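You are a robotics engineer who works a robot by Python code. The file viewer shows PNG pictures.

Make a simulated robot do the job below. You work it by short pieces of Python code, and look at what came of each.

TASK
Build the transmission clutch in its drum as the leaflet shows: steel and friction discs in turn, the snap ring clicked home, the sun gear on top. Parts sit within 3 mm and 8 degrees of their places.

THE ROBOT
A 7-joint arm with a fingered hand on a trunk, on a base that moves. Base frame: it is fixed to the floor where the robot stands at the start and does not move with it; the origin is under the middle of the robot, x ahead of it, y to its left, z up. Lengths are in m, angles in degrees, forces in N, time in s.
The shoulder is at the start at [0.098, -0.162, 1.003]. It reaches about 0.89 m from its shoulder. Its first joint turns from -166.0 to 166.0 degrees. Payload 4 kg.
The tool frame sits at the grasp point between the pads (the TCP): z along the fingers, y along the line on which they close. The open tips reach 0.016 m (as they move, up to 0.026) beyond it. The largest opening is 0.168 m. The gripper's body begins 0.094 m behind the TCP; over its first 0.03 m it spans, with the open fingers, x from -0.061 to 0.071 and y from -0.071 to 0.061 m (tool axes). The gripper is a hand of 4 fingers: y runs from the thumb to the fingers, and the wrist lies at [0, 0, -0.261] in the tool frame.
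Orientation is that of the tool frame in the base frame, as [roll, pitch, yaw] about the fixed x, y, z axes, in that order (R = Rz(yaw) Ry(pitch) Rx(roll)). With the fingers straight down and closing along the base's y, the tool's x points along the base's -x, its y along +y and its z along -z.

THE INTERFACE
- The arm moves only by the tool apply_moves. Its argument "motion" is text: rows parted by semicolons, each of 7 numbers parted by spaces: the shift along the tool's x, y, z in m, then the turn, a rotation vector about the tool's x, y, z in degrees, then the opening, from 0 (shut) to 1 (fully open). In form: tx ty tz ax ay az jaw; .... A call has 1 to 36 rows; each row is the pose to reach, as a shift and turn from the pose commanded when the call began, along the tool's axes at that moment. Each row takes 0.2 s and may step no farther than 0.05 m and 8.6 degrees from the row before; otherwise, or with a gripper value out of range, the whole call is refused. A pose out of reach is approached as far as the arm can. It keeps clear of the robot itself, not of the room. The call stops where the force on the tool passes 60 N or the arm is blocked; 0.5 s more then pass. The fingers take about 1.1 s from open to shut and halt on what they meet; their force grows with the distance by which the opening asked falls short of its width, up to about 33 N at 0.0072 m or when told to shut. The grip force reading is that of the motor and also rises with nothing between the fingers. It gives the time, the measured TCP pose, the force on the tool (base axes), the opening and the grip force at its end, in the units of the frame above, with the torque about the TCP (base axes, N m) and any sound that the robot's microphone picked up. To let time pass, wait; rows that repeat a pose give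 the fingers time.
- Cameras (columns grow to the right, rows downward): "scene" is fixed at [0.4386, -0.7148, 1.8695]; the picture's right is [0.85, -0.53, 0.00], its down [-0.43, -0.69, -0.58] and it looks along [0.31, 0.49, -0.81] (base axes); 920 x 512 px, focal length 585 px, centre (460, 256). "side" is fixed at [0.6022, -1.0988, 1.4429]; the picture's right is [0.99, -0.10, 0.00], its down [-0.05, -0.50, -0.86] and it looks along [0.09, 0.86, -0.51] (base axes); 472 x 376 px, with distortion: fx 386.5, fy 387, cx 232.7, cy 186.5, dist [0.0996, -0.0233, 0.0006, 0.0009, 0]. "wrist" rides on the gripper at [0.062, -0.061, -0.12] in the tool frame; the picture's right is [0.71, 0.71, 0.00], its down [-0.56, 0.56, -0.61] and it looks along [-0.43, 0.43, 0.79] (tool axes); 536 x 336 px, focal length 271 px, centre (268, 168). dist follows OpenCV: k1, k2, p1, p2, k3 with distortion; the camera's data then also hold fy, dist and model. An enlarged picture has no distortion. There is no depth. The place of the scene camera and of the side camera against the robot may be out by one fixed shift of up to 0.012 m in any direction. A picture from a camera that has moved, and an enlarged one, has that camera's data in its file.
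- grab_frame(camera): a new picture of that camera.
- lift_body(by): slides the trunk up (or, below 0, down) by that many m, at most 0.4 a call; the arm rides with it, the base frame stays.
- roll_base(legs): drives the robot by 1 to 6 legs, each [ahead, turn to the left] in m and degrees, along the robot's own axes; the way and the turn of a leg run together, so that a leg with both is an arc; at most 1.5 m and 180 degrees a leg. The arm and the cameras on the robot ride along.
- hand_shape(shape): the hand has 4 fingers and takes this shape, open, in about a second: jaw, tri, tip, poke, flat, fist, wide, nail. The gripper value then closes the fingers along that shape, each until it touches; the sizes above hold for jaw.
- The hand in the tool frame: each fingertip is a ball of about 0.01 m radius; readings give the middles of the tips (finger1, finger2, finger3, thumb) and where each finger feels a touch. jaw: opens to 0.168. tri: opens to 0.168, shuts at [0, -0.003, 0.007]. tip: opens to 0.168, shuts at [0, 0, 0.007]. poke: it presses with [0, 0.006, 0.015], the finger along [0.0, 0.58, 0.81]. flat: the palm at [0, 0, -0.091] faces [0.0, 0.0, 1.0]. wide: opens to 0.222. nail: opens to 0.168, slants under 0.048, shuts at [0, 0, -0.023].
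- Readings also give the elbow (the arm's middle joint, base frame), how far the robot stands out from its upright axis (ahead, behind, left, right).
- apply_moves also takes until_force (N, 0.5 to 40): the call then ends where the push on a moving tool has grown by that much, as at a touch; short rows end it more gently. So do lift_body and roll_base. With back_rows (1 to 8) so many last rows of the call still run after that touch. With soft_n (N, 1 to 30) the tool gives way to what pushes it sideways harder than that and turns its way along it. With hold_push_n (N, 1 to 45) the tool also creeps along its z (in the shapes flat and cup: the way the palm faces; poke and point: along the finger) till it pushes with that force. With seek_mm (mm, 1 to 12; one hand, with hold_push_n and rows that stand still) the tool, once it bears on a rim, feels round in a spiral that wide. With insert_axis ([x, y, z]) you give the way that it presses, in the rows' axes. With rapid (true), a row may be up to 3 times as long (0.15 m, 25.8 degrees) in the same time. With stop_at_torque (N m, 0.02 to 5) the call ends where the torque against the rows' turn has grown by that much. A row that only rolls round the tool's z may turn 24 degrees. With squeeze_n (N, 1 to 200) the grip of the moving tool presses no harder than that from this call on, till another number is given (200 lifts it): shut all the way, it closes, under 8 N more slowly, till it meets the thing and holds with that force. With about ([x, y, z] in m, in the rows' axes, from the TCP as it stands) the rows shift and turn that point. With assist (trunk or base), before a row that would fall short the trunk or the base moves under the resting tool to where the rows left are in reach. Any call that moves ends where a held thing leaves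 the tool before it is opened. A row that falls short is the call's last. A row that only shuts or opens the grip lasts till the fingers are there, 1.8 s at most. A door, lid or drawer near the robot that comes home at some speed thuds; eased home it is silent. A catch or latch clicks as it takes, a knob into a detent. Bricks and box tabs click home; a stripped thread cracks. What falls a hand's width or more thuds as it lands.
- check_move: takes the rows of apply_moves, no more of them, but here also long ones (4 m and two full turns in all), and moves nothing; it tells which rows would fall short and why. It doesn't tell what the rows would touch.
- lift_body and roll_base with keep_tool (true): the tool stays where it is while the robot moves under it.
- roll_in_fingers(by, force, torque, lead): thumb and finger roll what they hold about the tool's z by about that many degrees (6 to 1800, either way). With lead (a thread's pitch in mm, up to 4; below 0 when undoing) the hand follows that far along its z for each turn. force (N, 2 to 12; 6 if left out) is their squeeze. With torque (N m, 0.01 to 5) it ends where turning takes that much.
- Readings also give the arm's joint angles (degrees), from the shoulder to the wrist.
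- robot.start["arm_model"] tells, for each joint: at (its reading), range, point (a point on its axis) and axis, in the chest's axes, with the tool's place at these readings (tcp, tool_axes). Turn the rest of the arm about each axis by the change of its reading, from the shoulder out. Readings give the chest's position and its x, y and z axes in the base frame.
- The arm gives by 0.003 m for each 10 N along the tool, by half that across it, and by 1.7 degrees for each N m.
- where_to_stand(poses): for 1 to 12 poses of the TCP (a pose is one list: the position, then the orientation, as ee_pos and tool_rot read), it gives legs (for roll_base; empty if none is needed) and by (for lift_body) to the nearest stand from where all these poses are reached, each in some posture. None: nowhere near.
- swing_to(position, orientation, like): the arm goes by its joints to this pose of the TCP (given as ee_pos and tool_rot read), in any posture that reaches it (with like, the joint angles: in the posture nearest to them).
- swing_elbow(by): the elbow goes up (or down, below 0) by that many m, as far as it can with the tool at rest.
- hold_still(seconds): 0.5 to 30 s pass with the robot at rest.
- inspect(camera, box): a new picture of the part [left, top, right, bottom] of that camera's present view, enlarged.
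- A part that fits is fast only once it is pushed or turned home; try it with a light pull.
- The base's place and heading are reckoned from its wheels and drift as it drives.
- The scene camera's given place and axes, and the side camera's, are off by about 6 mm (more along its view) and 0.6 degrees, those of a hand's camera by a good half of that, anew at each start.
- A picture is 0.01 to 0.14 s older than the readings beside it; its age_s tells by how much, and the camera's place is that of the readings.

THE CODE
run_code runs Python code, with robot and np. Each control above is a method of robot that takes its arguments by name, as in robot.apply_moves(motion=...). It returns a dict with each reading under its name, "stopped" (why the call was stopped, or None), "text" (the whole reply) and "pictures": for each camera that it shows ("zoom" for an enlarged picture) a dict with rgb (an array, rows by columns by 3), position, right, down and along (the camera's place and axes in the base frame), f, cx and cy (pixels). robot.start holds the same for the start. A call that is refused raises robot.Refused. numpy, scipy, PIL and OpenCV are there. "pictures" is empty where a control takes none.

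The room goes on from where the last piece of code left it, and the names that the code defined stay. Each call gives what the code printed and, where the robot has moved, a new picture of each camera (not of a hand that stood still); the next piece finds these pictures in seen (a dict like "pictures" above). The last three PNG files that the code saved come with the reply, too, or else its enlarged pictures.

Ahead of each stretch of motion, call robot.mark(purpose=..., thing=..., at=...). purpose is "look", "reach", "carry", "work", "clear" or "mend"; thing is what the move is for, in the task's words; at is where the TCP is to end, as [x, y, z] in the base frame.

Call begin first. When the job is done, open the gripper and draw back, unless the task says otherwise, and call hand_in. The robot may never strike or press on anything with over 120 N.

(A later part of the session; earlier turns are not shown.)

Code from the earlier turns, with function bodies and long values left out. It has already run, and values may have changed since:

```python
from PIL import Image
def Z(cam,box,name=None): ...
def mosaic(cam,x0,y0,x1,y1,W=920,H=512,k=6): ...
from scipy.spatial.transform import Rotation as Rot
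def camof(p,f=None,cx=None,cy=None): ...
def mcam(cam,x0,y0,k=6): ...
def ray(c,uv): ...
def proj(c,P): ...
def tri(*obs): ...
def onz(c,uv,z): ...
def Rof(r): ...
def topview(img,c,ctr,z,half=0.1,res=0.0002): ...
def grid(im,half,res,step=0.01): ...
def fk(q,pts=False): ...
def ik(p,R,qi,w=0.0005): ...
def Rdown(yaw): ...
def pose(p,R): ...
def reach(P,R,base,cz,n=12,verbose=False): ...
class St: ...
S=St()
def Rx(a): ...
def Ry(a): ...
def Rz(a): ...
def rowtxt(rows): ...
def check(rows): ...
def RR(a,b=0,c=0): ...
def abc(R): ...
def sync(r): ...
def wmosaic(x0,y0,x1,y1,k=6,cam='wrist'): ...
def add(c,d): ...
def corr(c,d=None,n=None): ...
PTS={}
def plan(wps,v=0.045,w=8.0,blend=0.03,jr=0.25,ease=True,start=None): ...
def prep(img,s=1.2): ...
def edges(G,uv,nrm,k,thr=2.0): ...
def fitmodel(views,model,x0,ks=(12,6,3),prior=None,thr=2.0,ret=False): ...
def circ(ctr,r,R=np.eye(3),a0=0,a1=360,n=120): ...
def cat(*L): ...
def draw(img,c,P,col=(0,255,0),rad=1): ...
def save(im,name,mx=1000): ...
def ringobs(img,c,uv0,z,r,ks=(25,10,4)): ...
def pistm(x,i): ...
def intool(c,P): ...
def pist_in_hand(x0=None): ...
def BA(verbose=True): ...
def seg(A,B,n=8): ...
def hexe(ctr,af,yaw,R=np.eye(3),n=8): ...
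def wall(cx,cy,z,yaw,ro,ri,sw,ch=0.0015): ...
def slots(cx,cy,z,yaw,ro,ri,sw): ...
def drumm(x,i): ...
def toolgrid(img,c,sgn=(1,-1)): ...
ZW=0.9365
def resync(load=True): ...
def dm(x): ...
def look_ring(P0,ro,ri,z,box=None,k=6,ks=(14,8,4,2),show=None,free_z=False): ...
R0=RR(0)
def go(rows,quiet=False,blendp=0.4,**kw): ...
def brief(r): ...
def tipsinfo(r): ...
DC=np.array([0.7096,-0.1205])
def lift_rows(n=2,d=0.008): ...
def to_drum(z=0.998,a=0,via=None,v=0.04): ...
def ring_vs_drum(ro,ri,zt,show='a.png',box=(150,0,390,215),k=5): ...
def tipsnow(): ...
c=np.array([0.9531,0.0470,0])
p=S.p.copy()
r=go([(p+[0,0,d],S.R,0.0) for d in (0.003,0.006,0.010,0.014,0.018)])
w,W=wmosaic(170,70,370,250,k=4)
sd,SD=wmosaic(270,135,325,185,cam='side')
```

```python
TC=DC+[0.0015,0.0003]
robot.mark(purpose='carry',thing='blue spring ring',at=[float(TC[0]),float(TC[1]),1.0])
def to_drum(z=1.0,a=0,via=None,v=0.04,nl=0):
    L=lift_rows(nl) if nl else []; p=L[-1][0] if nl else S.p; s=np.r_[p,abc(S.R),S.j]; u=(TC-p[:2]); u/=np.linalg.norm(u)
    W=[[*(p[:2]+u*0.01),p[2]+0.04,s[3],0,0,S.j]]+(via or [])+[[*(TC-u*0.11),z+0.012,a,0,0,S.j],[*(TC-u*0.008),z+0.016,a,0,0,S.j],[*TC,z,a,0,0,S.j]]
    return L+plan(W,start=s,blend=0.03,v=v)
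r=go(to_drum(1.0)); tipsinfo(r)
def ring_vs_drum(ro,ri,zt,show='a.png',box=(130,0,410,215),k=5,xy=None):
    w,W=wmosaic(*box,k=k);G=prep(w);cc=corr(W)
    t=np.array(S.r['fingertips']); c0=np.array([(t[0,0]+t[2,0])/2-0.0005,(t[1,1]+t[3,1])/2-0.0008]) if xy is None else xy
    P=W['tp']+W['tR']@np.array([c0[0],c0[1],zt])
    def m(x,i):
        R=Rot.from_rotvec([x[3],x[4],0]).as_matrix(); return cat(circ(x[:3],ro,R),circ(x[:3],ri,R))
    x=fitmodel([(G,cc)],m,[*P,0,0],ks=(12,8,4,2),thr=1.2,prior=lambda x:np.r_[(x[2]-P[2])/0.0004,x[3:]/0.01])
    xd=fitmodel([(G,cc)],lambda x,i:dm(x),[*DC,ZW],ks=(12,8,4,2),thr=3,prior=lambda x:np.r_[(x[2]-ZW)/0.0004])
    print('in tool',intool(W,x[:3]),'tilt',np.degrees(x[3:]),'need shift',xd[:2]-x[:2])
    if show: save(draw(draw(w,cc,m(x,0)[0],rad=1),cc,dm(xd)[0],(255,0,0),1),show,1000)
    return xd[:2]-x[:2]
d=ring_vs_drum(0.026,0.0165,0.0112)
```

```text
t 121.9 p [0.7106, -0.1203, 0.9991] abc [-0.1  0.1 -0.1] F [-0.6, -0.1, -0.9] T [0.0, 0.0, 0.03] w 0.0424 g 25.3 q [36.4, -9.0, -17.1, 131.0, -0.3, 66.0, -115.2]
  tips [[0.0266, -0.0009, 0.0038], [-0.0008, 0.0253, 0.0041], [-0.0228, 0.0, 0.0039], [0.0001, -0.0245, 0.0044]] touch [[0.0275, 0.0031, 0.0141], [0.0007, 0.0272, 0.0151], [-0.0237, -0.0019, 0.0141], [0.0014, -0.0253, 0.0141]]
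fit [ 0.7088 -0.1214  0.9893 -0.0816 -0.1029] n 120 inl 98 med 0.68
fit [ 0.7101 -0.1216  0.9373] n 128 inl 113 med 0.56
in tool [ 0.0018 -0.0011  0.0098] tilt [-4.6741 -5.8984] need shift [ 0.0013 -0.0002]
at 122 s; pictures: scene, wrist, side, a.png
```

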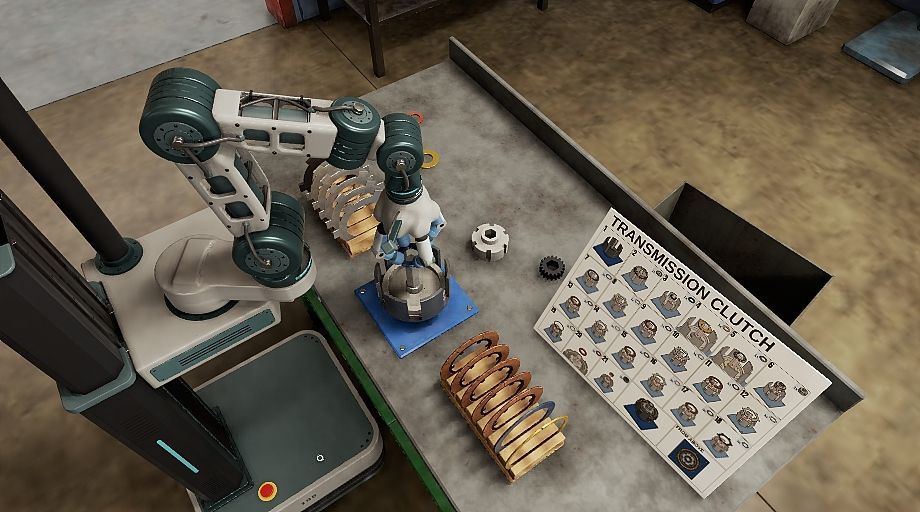

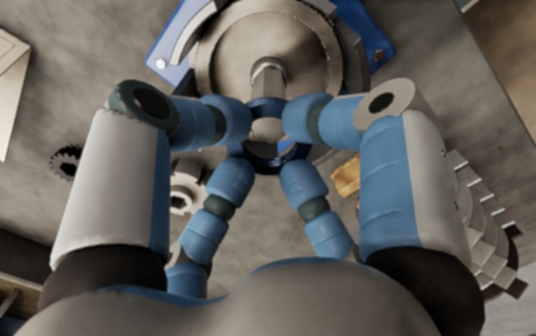

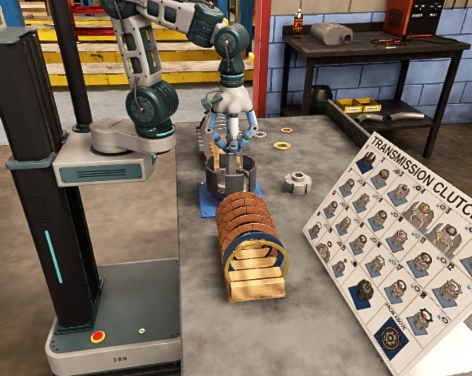

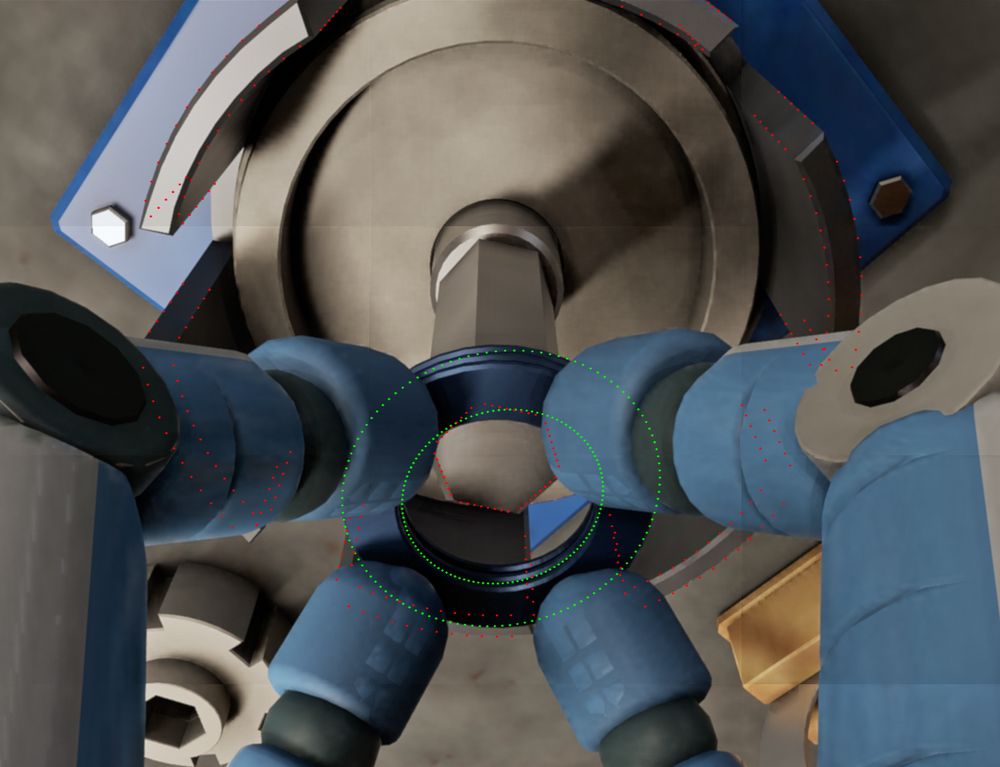

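```python
tg=S.p[:2]+[0.001,-0.0005]
robot.mark(purpose='carry',thing='blue spring ring',at=[float(tg[0]),float(tg[1]),0.908])
def down_rows(tg,z1,step=0.005,R=None):
    z0=S.p[2]; n=int(np.ceil((z0-z1)/step)); zs=np.linspace(z0,z1,n+1)[1:]
    return [(np.array([*(tg if i else (tg+S.p[:2])/2),z]),S.R if R is None else R,S.j) for i,z in enumerate(zs)]
r=go(down_rows(tg,0.908),until_force=4); tipsinfo(r)
save(seen['wrist']['rgb'][:8,:8],'z.png')
```

```text
t 126.3 p [0.7102, -0.1191, 0.9153] abc [-0.1  0.  -0. ] F [-1.4, -2.0, -0.1] T [-0.01, 0.02, 0.0] w 0.0424 g 25.0 q [36.5, -9.4, -7.4, 140.8, 0.1, 46.5, -115.2]
  extra {'stopped in row 19': "the force on the tool changed by as much as was asked; the commanded pose now lies on the row's line, as far along as the tool got"}
  tips [[0.0266, -0.0009, 0.0038], [-0.0008, 0.0253, 0.0041], [-0.0228, 0.0, 0.0039], [0.0001, -0.0245, 0.0044]] touch [[0.0257, 0.0029, 0.0145], [0.0009, 0.0268, 0.0149], [-0.0238, 0.0001, 0.0135], [0.001, -0.0238, 0.0141]]
at 126 s; pictures: scene, wrist, side, z.png
```

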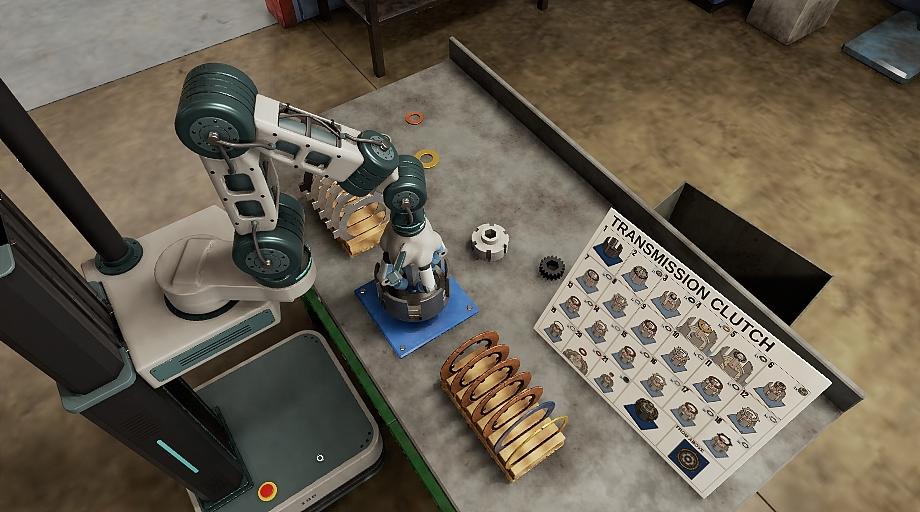

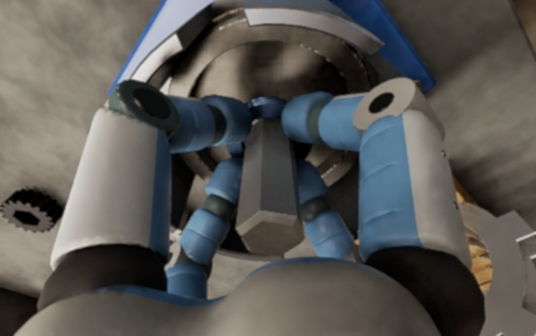

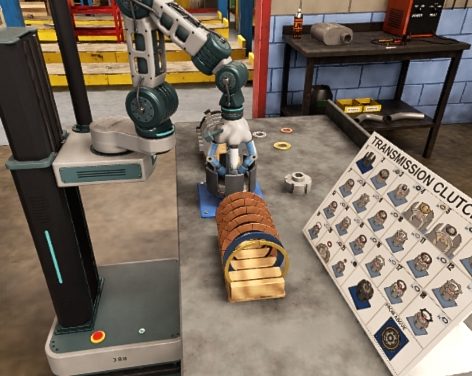

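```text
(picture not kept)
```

```python
tg=S.p[:2]+[-0.0005,-0.0014]
r=go(down_rows(tg,0.908,0.002),until_force=5); tipsinfo(r)
```

```text
t 127.4 p [0.7101, -0.121, 0.9139] abc [-0.   0.1  0.1] F [-3.1, 1.3, -0.6] T [-0.02, 0.05, 0.01] w 0.0424 g 25.5 q [36.7, -9.4, -7.0, 140.8, 0.0, 46.3, -115.4]
  extra {'stopped in row 3': "the force on the tool changed by as much as was asked; the commanded pose now lies on the row's line, as far along as the tool got"}
  tips [[0.0266, -0.0009, 0.0038], [-0.0008, 0.0253, 0.0041], [-0.0228, 0.0, 0.0039], [0.0001, -0.0245, 0.0044]] touch [[0.0271, 0.0029, 0.0136], [0.0015, 0.0273, 0.0155], [-0.024, -0.0003, 0.0137], [0.001, -0.0241, 0.0142]]
at 127 s; pictures: scene, wrist, side
```

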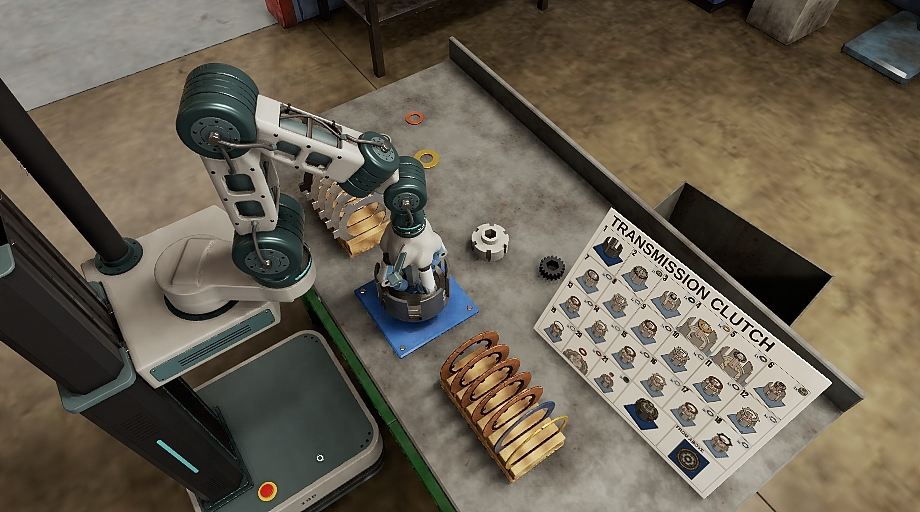

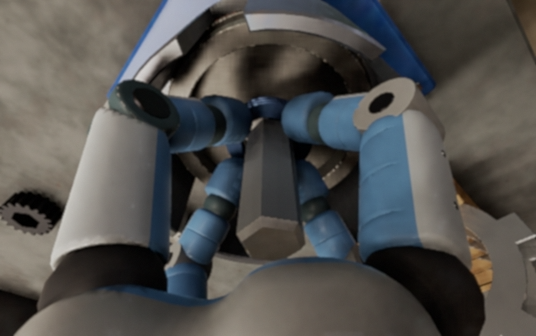

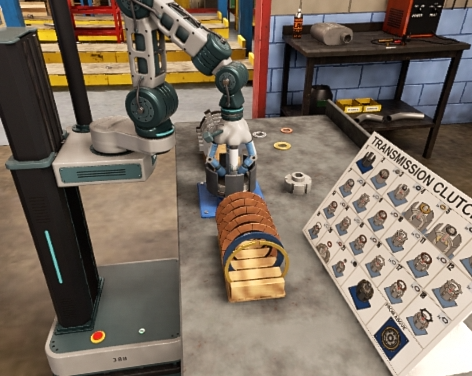

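```python
p=S.p+[-0.0013,0.0004,0]
r=go([(p+[0,0,-0.002],S.R,0.0),(p+[0,0,-0.004],S.R,0.0)]); 
robot.mark(purpose='clear',thing='blue spring ring',at=[float(p[0]),float(p[1]),0.93])
r=go([(S.p,S.R,0.30),(S.p+[0,0,0.006],S.R,0.31)]); tipsinfo(r)
w,W=wmosaic(190,40,350,190,k=5); save(w,'b.png',700)
Y=PTS['yel']
def from_drum(P,j,zh=0.875,a=0,via=None,j0=None):
    p=S.p; j0=S.j if j0 is None else j0; u=np.array(P[:2])-p[:2]; u/=np.linalg.norm(u); a0=abc(S.R)[0]
    return plan([[p[0],p[1],1.012,a0,0,0,j0],[*(p[:2]+u*0.10),1.015,(a0+a)/2,0,0,j]]+(via or [])+[[P[0]-u[0]*0.012,P[1]-u[1]*0.012,zh+0.05,a,0,0,j],[P[0],P[1],zh,a,0,0,j]],blend=0.035)
robot.mark(purpose='reach',thing='brass washer',at=[float(Y[0]),float(Y[1]),0.87])
rows=from_drum(Y,0.44,0.87,via=[[0.87,0.06,1.0,0,0,0,0.44]]); print(np.array([x[0] for x in rows]))
r=go(rows); tipsinfo(r)
x,w,W=look_ring(Y,0.032,0.0165,0.8245,show='a.png',ks=(20,10,5,3))
sm,SM=wmosaic(365,225,465,335,cam='scene'); save(sm,'c.png')
```

```text
t 128.1 p [0.7093, -0.1216, 0.9107] abc [ 0.  0. -0.] F [0.1, 0.3, 0.4] T [-0.04, 0.01, -0.03] w 0.0424 g 25.0 q [36.7, -9.4, -6.8, 141.3, 0.0, 45.5, -115.4]
t 129.3 p [0.7096, -0.1217, 0.9168] abc [-0.   0.  -0.1] F [-0.3, -0.9, 0.7] T [-0.02, 0.01, -0.01] w 0.0515 g 0.0 q [36.9, -9.4, -7.7, 140.8, 0.0, 46.8, -115.5]
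  tips [[0.0361, 0.0001, 0.0063], [-0.0004, 0.0349, 0.0058], [-0.0366, -0.0006, 0.0072], [-0.0003, -0.0359, 0.0071]] touch None
[[ 0.7098 -0.1213  0.9312]
 [ 0.7098 -0.1213  0.9631]
 [ 0.7133 -0.116   1.0045]
 [ 0.7356 -0.0821  1.0134]
 [ 0.7595 -0.047   1.0143]
 [ 0.7883 -0.0159  1.0116]
 [ 0.8193  0.013   1.0072]
 [ 0.8502  0.0419  1.0026]
 [ 0.875   0.0744  0.9923]
 [ 0.8897  0.1101  0.9744]
 [ 0.9038  0.1459  0.9562]
 [ 0.9179  0.1817  0.9379]
 [ 0.931   0.2138  0.9141]
 [ 0.9364  0.2239  0.8845]
 [ 0.9383  0.2269  0.87  ]]
t 132.7 p [0.9392, 0.2269, 0.8696] abc [ 0.1 -0.1  0.1] F [0.9, 0.7, -0.5] T [0.0, -0.03, 0.0] w 0.0723 g 0.1 q [-3.0, -13.6, 36.0, 90.8, 0.1, 53.4, -71.5]
  tips [[0.0467, 0.0, 0.0066], [0.0001, 0.0466, 0.0074], [-0.0467, 0.0001, 0.0077], [0.0008, -0.0464, 0.007]] touch None
fit [0.9383 0.2263 1.0013] n 233 inl 214 med 0.5
at 133 s; pictures: scene, wrist, side, b.png, a.png, c.png
```

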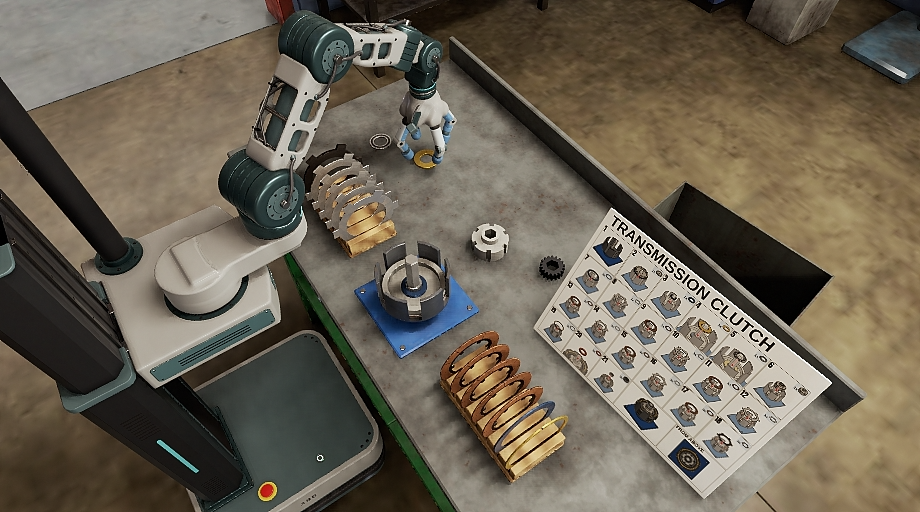

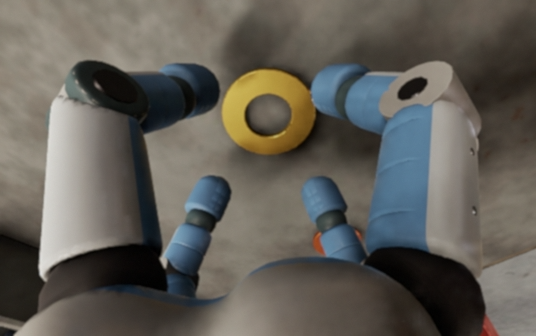

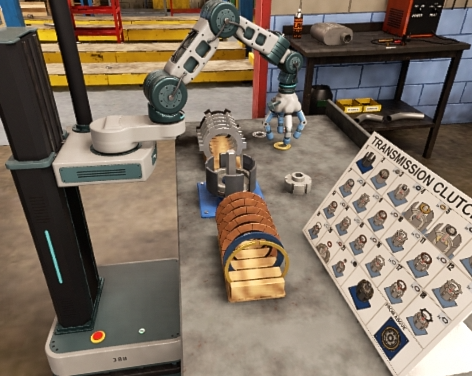

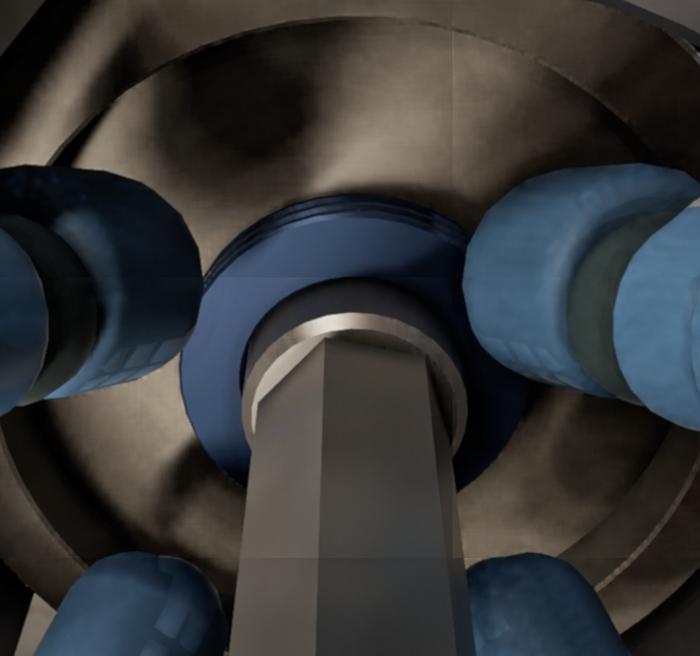

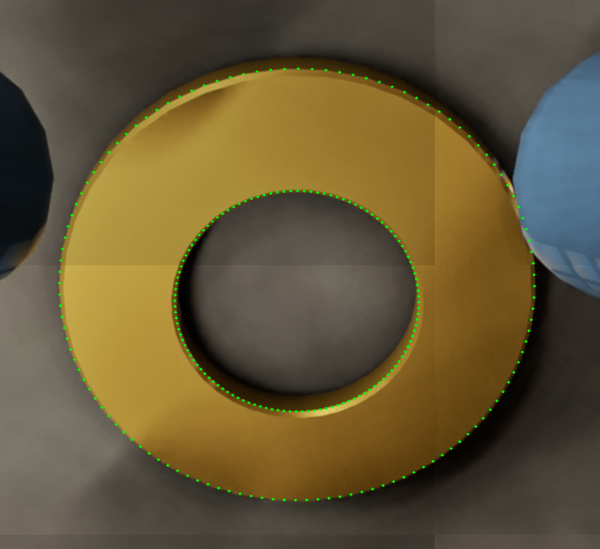

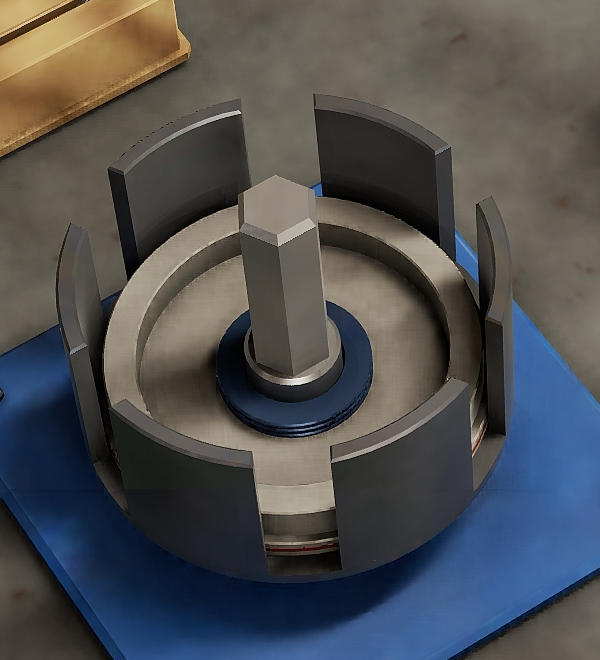

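```python
def pick_flat(c,j,sq=20,a=0,zp=0.835):
    c=np.array([c[0],c[1],0]); R=RR(a)
    r=go([(c+[0,0,0.858],R,j),(c+[0,0,0.846],R,j),(c+[0,0,0.839],R,j),(c+[0,0,zp],R,j)]); tipsinfo(r)
    r=go([(S.p,S.R,0.0)]*3,squeeze_n=sq); tipsinfo(r)
    return r
robot.mark(purpose='reach',thing='brass washer',at=[float(x[0]),float(x[1]),0.838])
r=pick_flat([x[0]-0.0006,x[1]+0.0008],0.44)
w,W=wmosaic(170,70,370,250,k=4); save(w,'b.png',700); print((tipsnow()-S.p)@S.R)
```

```text
t 133.8 p [0.9374, 0.2268, 0.8372] abc [-0.  0. -0.] F [0.4, -0.8, 6.8] T [0.01, 0.07, 0.02] w 0.0725 g 0.0 q [-3.0, -13.8, 39.7, 91.9, 0.1, 48.4, -71.2]
  tips [[0.0467, 0.0, 0.0066], [0.0001, 0.0466, 0.0074], [-0.0467, 0.0001, 0.0077], [0.0008, -0.0464, 0.007]] touch [[0.0488, 0.0001, 0.0176], [0.0008, 0.0493, 0.0182], [-0.0498, -0.0001, 0.0176], [0.0013, -0.0486, 0.0181]]
t 134.9 p [0.9374, 0.2269, 0.837] abc [-0.  -0.1  0. ] F [-0.3, -1.4, 7.1] T [-0.04, -0.01, 0.03] w 0.0547 g 5.3 q [-3.0, -13.8, 39.7, 92.0, 0.1, 48.4, -71.2]
  extra {'mean force': [-0.18, -0.77, 7.22]}
  tips [[0.0365, -0.0003, 0.0059], [-0.0001, 0.0372, 0.0059], [-0.0366, -0.0001, 0.0056], [0.0, -0.0348, 0.0062]] touch [[0.0316, -0.0002, 0.0116], [-0.0007, 0.0321, 0.0123], [-0.0308, -0.0009, 0.0118], [0.0006, -0.0305, 0.0123]]
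[[ 0.0377 -0.0001  0.007 ]
 [ 0.0007  0.0369  0.007 ]
 [-0.0353 -0.0001  0.007 ]
 [ 0.0007 -0.0351  0.007 ]]
at 135 s; pictures: scene, wrist, side, b.png
```

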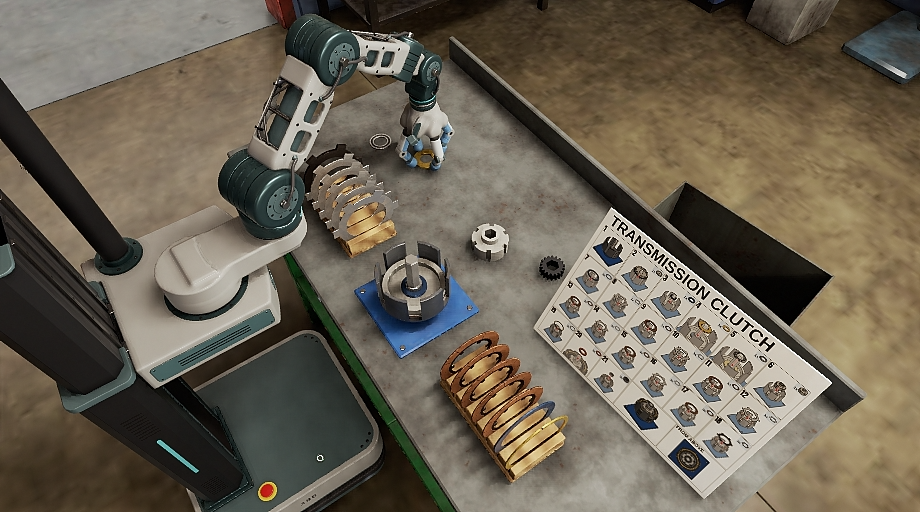

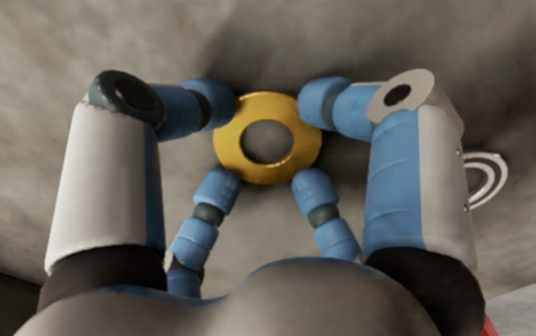

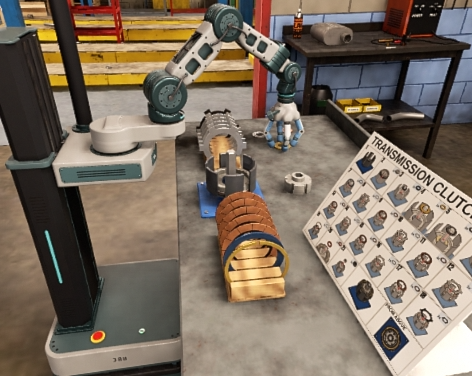

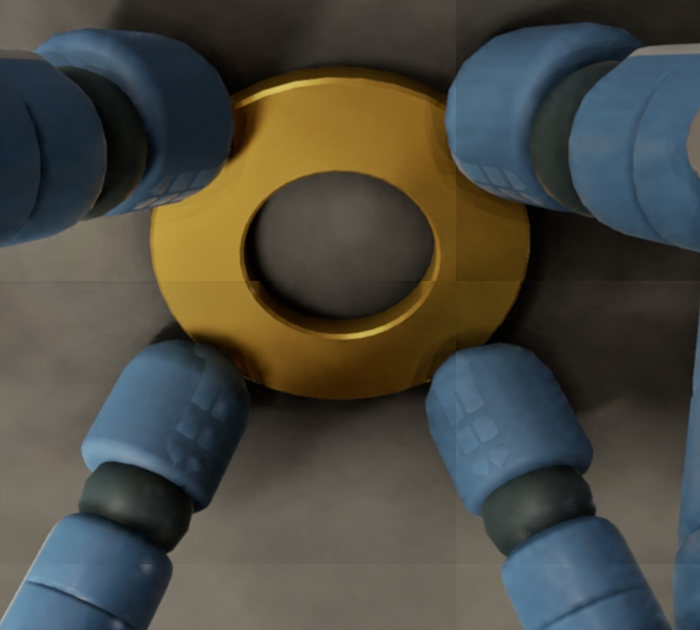

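```python
r=go([(S.p+[0,0,0.001],S.R,0.0)]*3,squeeze_n=25); tipsinfo(r)
w,W=wmosaic(170,70,370,250,k=4); save(w,'b.png',700); print((tipsnow()-S.p)@S.R)
```

```text
t 136.1 p [0.937, 0.2275, 0.8392] abc [-0.  0. -0.] F [-1.0, -1.8, 10.0] T [-0.02, 0.05, -0.03] w 0.0488 g 12.7 q [-3.0, -13.8, 39.5, 91.8, 0.1, 48.7, -71.2]
  extra {'mean force': [-1.27, -0.69, 10.12]}
  tips [[0.0311, 0.0001, 0.0056], [-0.0004, 0.033, 0.0057], [-0.0316, 0.0004, 0.0049], [0.0004, -0.0298, 0.0055]] touch [[0.0315, -0.0019, 0.0151], [0.0036, 0.0315, 0.0147], [-0.0313, 0.0035, 0.0155], [-0.0024, -0.031, 0.0158]]
[[ 0.0317 -0.0001  0.006 ]
 [ 0.0007  0.0319  0.006 ]
 [-0.0303 -0.0001  0.006 ]
 [ 0.0007 -0.0301  0.006 ]]
at 136 s; pictures: scene, wrist, side, b.png
```

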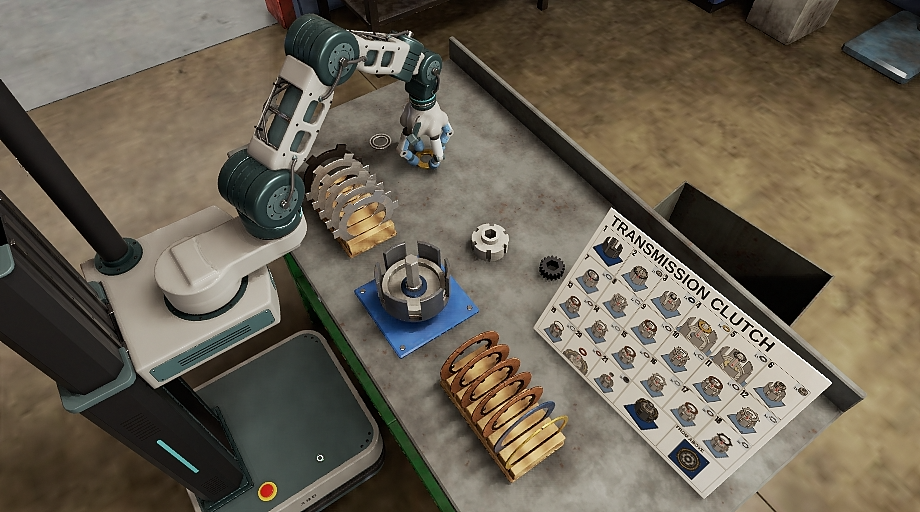

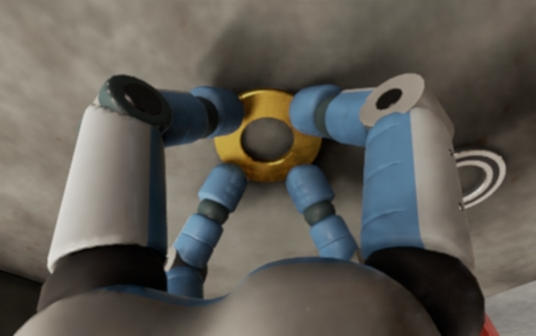

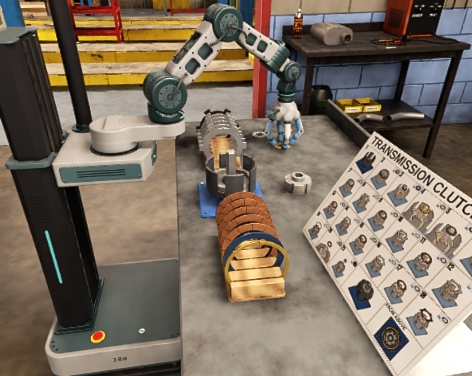

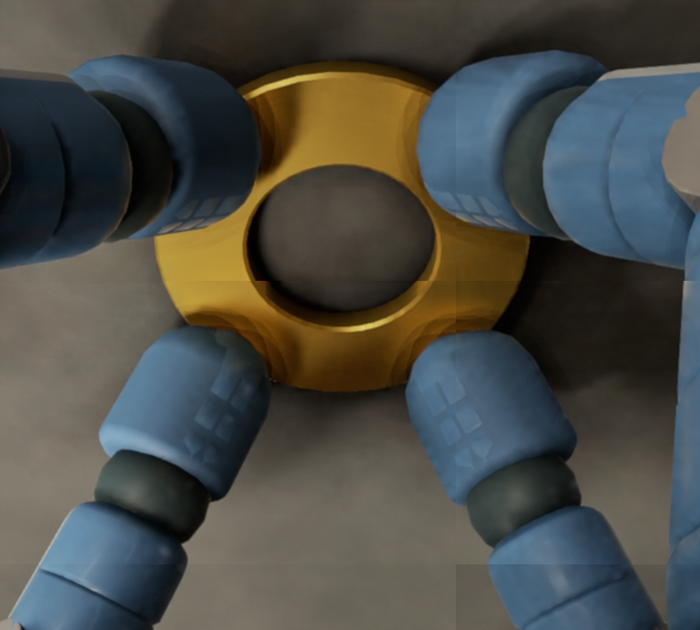

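```python
robot.mark(purpose='carry',thing='brass washer',at=[float(S.p[0]),float(S.p[1]),0.854])
p=S.p.copy()
r=go([(p+[0,0,d],S.R,0.0) for d in (0.002,0.005,0.009,0.013,0.018)]); tipsinfo(r)
save(seen['wrist']['rgb'][:8,:8],'z.png')
```

```text
t 137.6 p [0.9376, 0.2274, 0.8526] abc [ 0.1 -0.1  0.1] F [0.0, -0.6, -0.8] T [0.0, -0.01, 0.04] w 0.0494 g 24.2 q [-3.0, -13.8, 37.9, 91.5, 0.1, 50.8, -71.3]
  tips [[0.0311, 0.0001, 0.0056], [-0.0004, 0.033, 0.0057], [-0.0304, -0.0005, 0.0047], [0.0004, -0.0298, 0.0055]] touch [[0.0319, -0.0032, 0.016], [0.0054, 0.0323, 0.0158], [-0.0306, 0.0048, 0.0167], [-0.0045, -0.0308, 0.0163]]
at 138 s; pictures: scene, wrist, side, z.png
```

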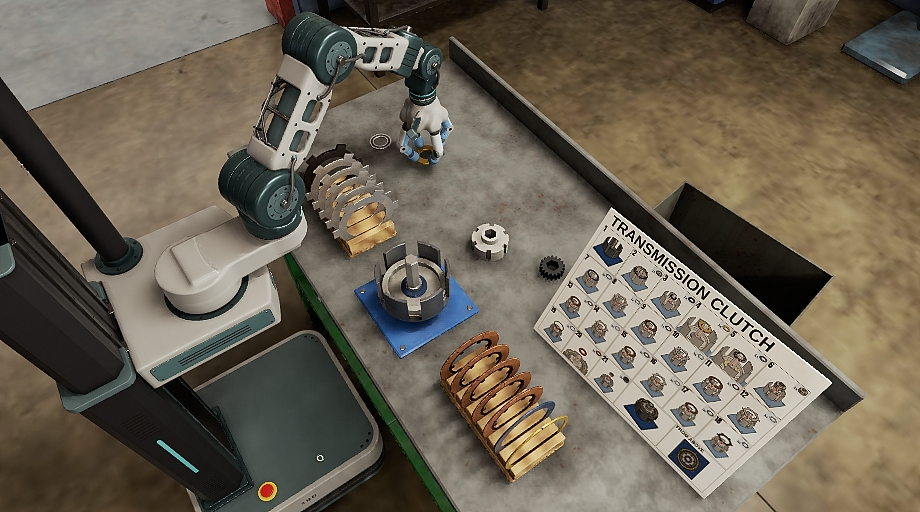

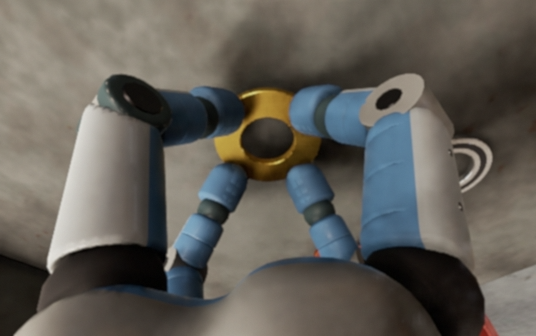

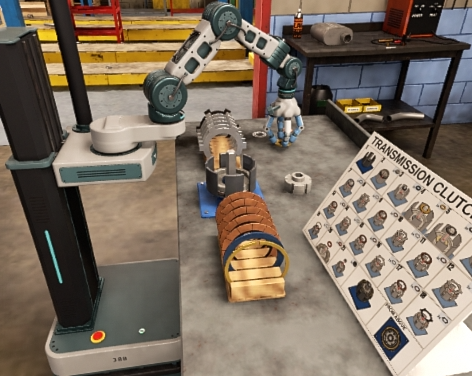

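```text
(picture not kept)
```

```python
DCt=np.array([0.708,-0.1205])
def intips():
    t=np.array(S.r['fingertips']); return np.array([(t[0,0]+t[2,0])/2,(t[1,1]+t[3,1])/2,0])
TC=DCt-(RR(0)@np.array([0.0005,0.0011,0]))[:2]
robot.mark(purpose='carry',thing='brass washer',at=[float(TC[0]),float(TC[1]),0.912])
r=go(to_drum(1.0,via=[[0.885,0.08,0.985,0,0,0,0.0]])); tipsinfo(r)
d=ring_vs_drum(0.032,0.0165,0.0148)
```

```text
t 140.9 p [0.7083, -0.1213, 1.0001] abc [0.1 0.  0.1] F [-1.0, 0.1, -0.8] T [0.02, -0.06, -0.01] w 0.0493 g 24.9 q [37.1, -9.8, -17.4, 131.3, 0.0, 66.2, -115.4]
  tips [[0.0311, 0.0001, 0.0056], [0.0002, 0.0306, 0.0056], [-0.0304, -0.0005, 0.0047], [0.0004, -0.0298, 0.0055]] touch [[0.0317, -0.004, 0.016], [0.0045, 0.0323, 0.0161], [-0.0312, 0.0046, 0.0157], [-0.0045, -0.0309, 0.0153]]
fit [ 0.7084 -0.1224  0.9877 -0.0321  0.006 ] n 171 inl 159 med 0.47
fit [ 0.7095 -0.1212  0.9371] n 159 inl 147 med 0.52
in tool [-0.0001 -0.0011  0.0124] tilt [-1.8376  0.3424] need shift [0.0011 0.0012]
at 141 s; pictures: scene, wrist, side, a.png
```

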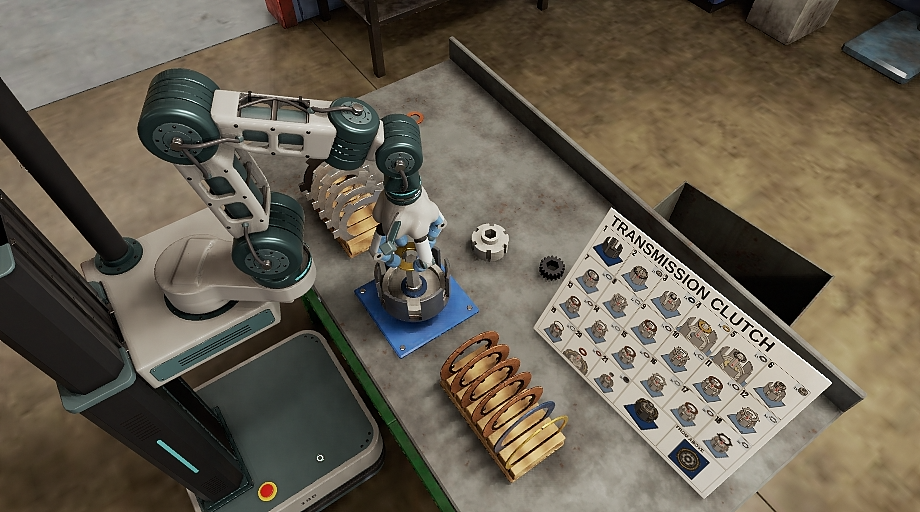

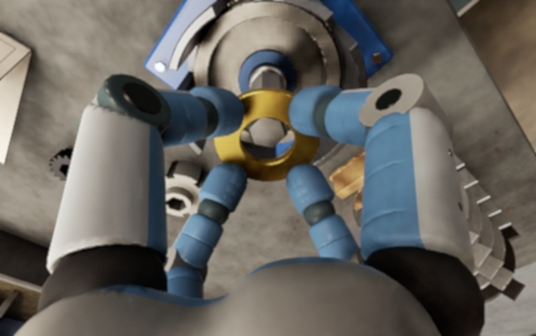

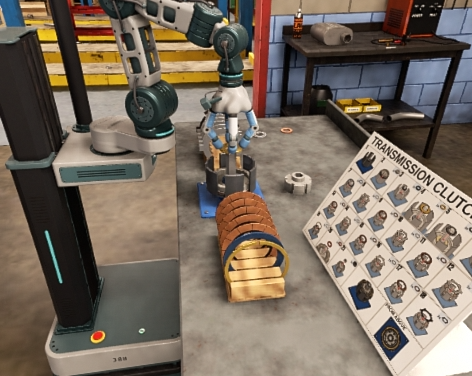

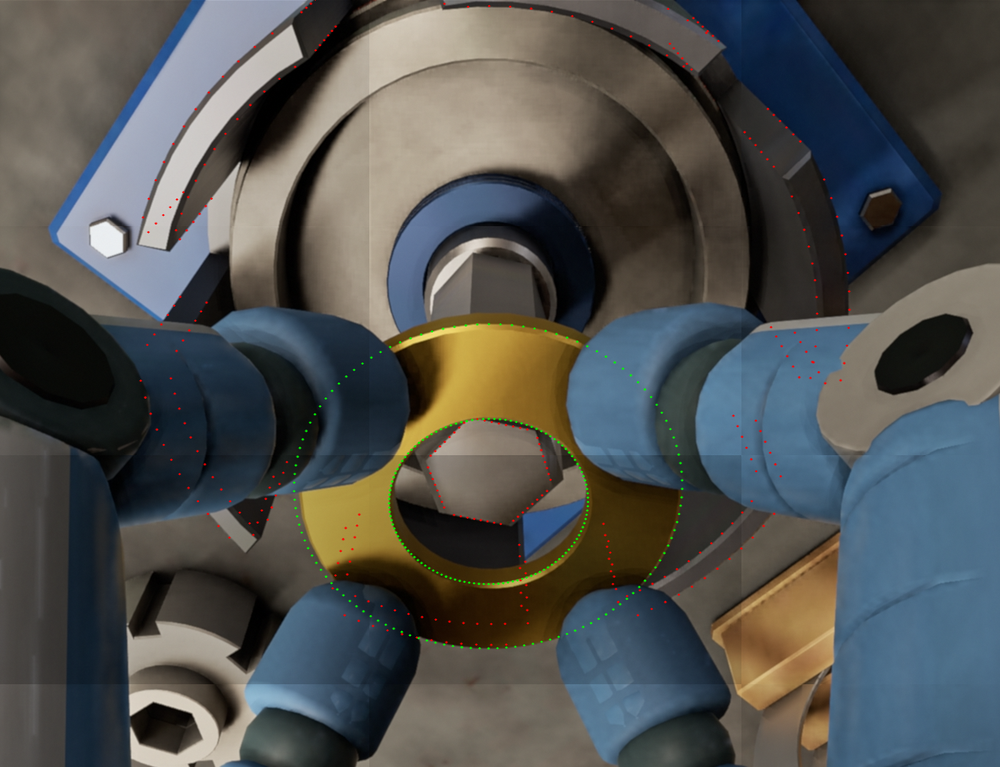

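```python
tg=S.p[:2]+[0.0003,0.0005]
r=go(down_rows(tg,0.911),until_force=5); tipsinfo(r)
save(seen['wrist']['rgb'][:8,:8],'z.png')
```

```text
t 144.9 p [0.7083, -0.1212, 0.913] abc [0.1 0.  0.2] F [0.5, 0.2, -0.5] T [-0.01, 0.03, 0.01] w 0.0493 g 25.2 q [37.1, -10.1, -6.9, 141.4, 0.2, 45.6, -115.2]
  tips [[0.0311, 0.0001, 0.0056], [0.0002, 0.0306, 0.0056], [-0.0304, -0.0005, 0.0047], [0.0004, -0.0298, 0.0055]] touch [[0.0324, -0.0041, 0.0154], [0.005, 0.0322, 0.0155], [-0.0314, 0.005, 0.016], [-0.0057, -0.0313, 0.0158]]
at 145 s; pictures: scene, wrist, side, z.png
```

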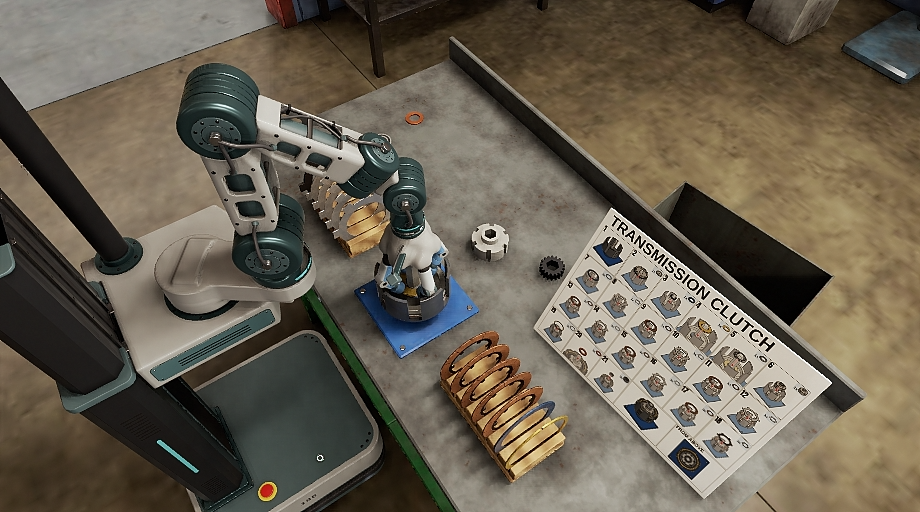

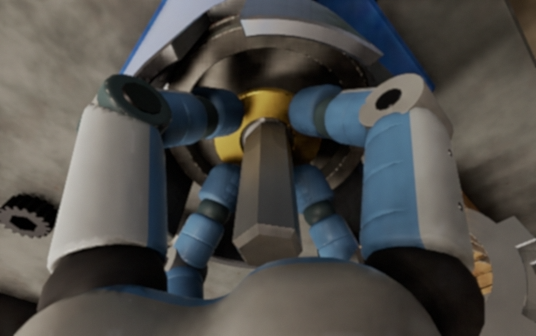

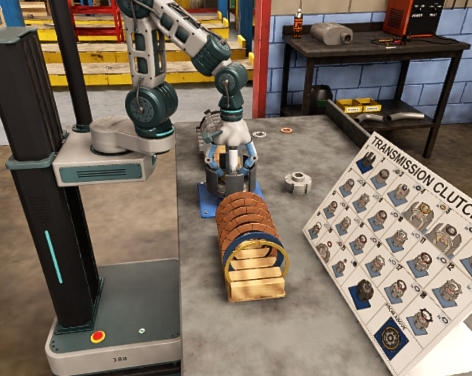

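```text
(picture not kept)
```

```python
robot.mark(purpose='clear',thing='brass washer',at=[float(S.p[0]),float(S.p[1]),0.92])
r=go([(S.p,S.R,0.33),(S.p+[0,0,0.006],S.R,0.34)]); tipsinfo(r)
w,W=wmosaic(190,40,350,190,k=5); save(w,'b.png',500)
Bg=PTS['bear']
robot.mark(purpose='reach',thing='thrust bearing',at=[float(Bg[0]),float(Bg[1]),0.87])
rows=from_drum(Bg,0.40,0.87,via=[[0.85,0.10,1.025,0,0,0,0.40],[0.875,0.27,0.98,0,0,0,0.40]]); print(len(rows),check(rows))
r=go(rows); tipsinfo(r)
x,w,W=look_ring(Bg,0.028,0.0165,0.8245,show='a.png',ks=(10,6,4,3))
sm,SM=wmosaic(365,225,465,335,cam='scene'); save(sm,'c.png')
```

```text
t 146.2 p [0.7076, -0.12, 0.9173] abc [ 0.1 -0.1  0.1] F [-0.2, -0.5, 0.0] T [-0.01, -0.01, 0.01] w 0.0571 g 0.1 q [37.2, -10.2, -8.0, 141.0, 0.2, 47.0, -115.1]
  tips [[0.0379, 0.0005, 0.0064], [-0.0004, 0.038, 0.007], [-0.038, -0.0003, 0.0065], [0.0002, -0.0379, 0.0066]] touch None
17 every row is in reach
fingertips at the last pose, as now bent (base frame): [[0.833, 0.343, 0.862], [0.871, 0.381, 0.862], [0.909, 0.343, 0.862], [0.87, 0.305, 0.863]]
t 150.1 p [0.8701, 0.343, 0.8716] abc [ 0.1 -0.1  0.1] F [1.2, -0.1, -0.6] T [0.0, -0.02, 0.01] w 0.066 g 0.0 q [-13.7, -17.1, 32.8, 96.5, 0.0, 50.9, -57.3]
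  tips [[0.0425, -0.0006, 0.0064], [0.0001, 0.0422, 0.0071], [-0.0434, 0.0001, 0.0068], [-0.0002, -0.0424, 0.0071]] touch None
fit [0.8704 0.3419 0.9979] n 233 inl 214 med 0.51
at 150 s; pictures: scene, wrist, side, b.png, a.png, c.png
```

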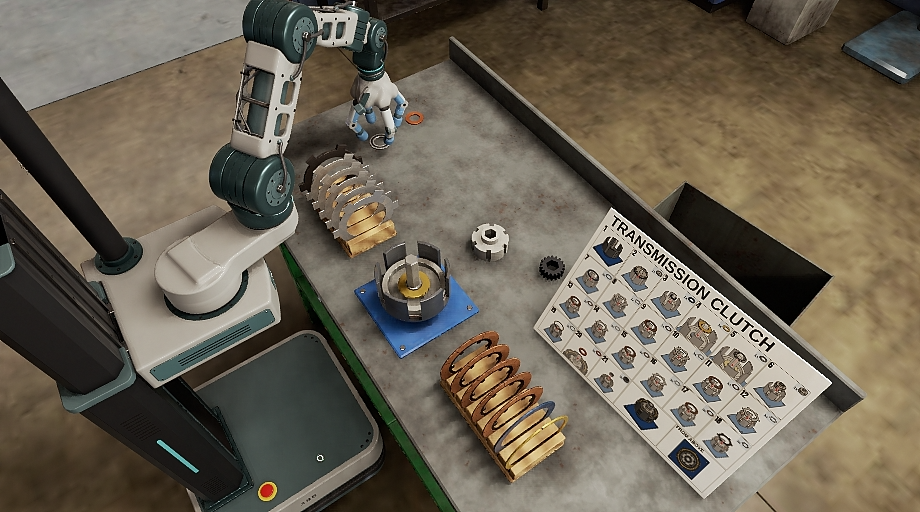

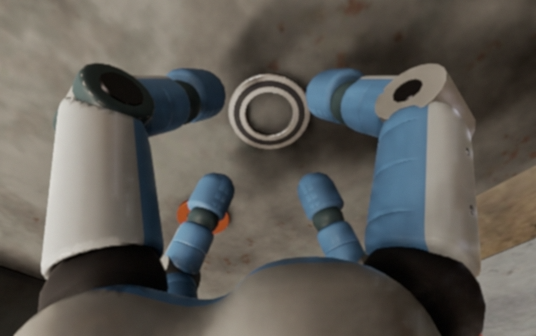

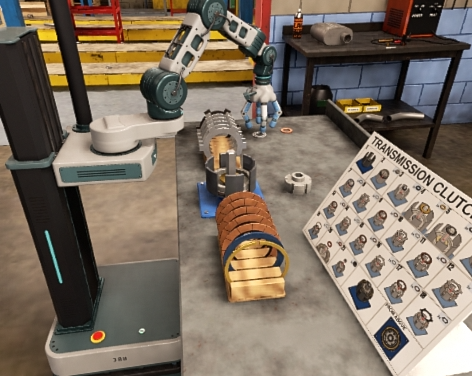

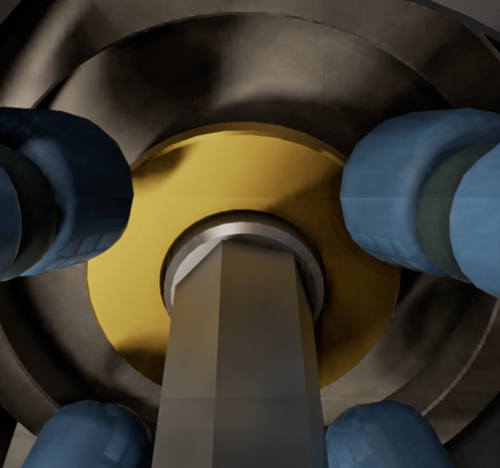

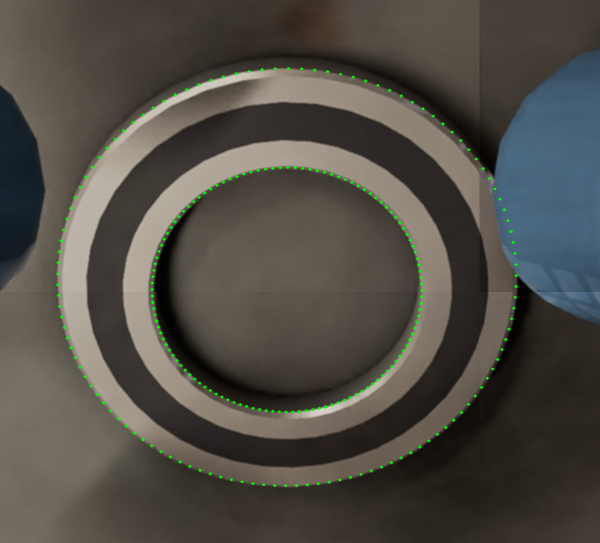

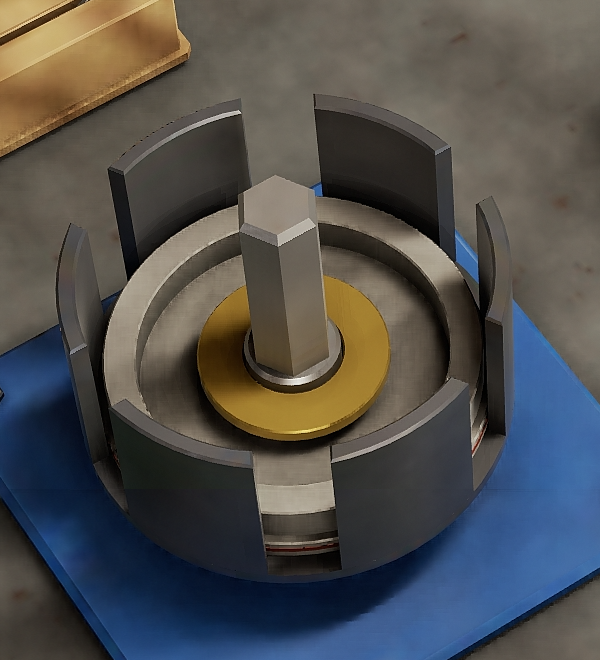

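```python
def pick_flat(c,j,sq=25,a=0,zp=0.835):
    c=np.array([c[0],c[1],0]); R=RR(a)
    r=go([(c+[0,0,0.858],R,j),(c+[0,0,0.846],R,j),(c+[0,0,0.839],R,j),(c+[0,0,zp],R,j)]); 
    r=go([(S.p,S.R,0.0)]*4+[(S.p+[0,0,0.0005],S.R,0.0)]*4,squeeze_n=sq); tipsinfo(r)
    return r
robot.mark(purpose='reach',thing='thrust bearing',at=[float(x[0]),float(x[1]),0.838])
r=pick_flat([x[0]-0.0006,x[1]+0.0008],0.40)
def lift_test():
    p=S.p.copy(); r=go([(p+[0,0,d],S.R,0.0) for d in (0.002,0.005,0.009,0.013,0.018)]); tipsinfo(r); return r
if r['grip_force']>11 and np.mean([t[2] for t in r['touch']])>0.0135:
    robot.mark(purpose='carry',thing='thrust bearing',at=[float(S.p[0]),float(S.p[1]),0.854]); r=lift_test()
save(seen['wrist']['rgb'][:8,:8],'z.png')
```

```text
t 151.4 p [0.8717, 0.3443, 0.837] abc [0.1 0.  0. ] F [-0.4, 1.5, 9.6] T [-0.12, 0.06, 0.02] w 0.0666 g 0.1 q [-13.6, -17.2, 36.7, 97.5, 0.0, 45.8, -57.2]
t 153.6 p [0.8707, 0.343, 0.8381] abc [ 0.   0.  -0.1] F [-1.1, -1.1, 13.0] T [0.08, 0.04, 0.0] w 0.0435 g 9.8 q [-13.5, -17.3, 36.5, 97.8, 0.0, 45.7, -57.2]
  extra {'mean force': [-0.27, -0.41, 10.91]}
  tips [[0.027, 0.0002, 0.0052], [-0.0001, 0.0279, 0.0041], [-0.027, -0.0001, 0.0044], [0.0003, -0.0266, 0.0052]] touch [[0.028, -0.0007, 0.0151], [0.0022, 0.0277, 0.0154], [-0.027, 0.0019, 0.0149], [-0.0023, -0.0262, 0.0147]]
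at 154 s; pictures: scene, wrist, side, z.png
```

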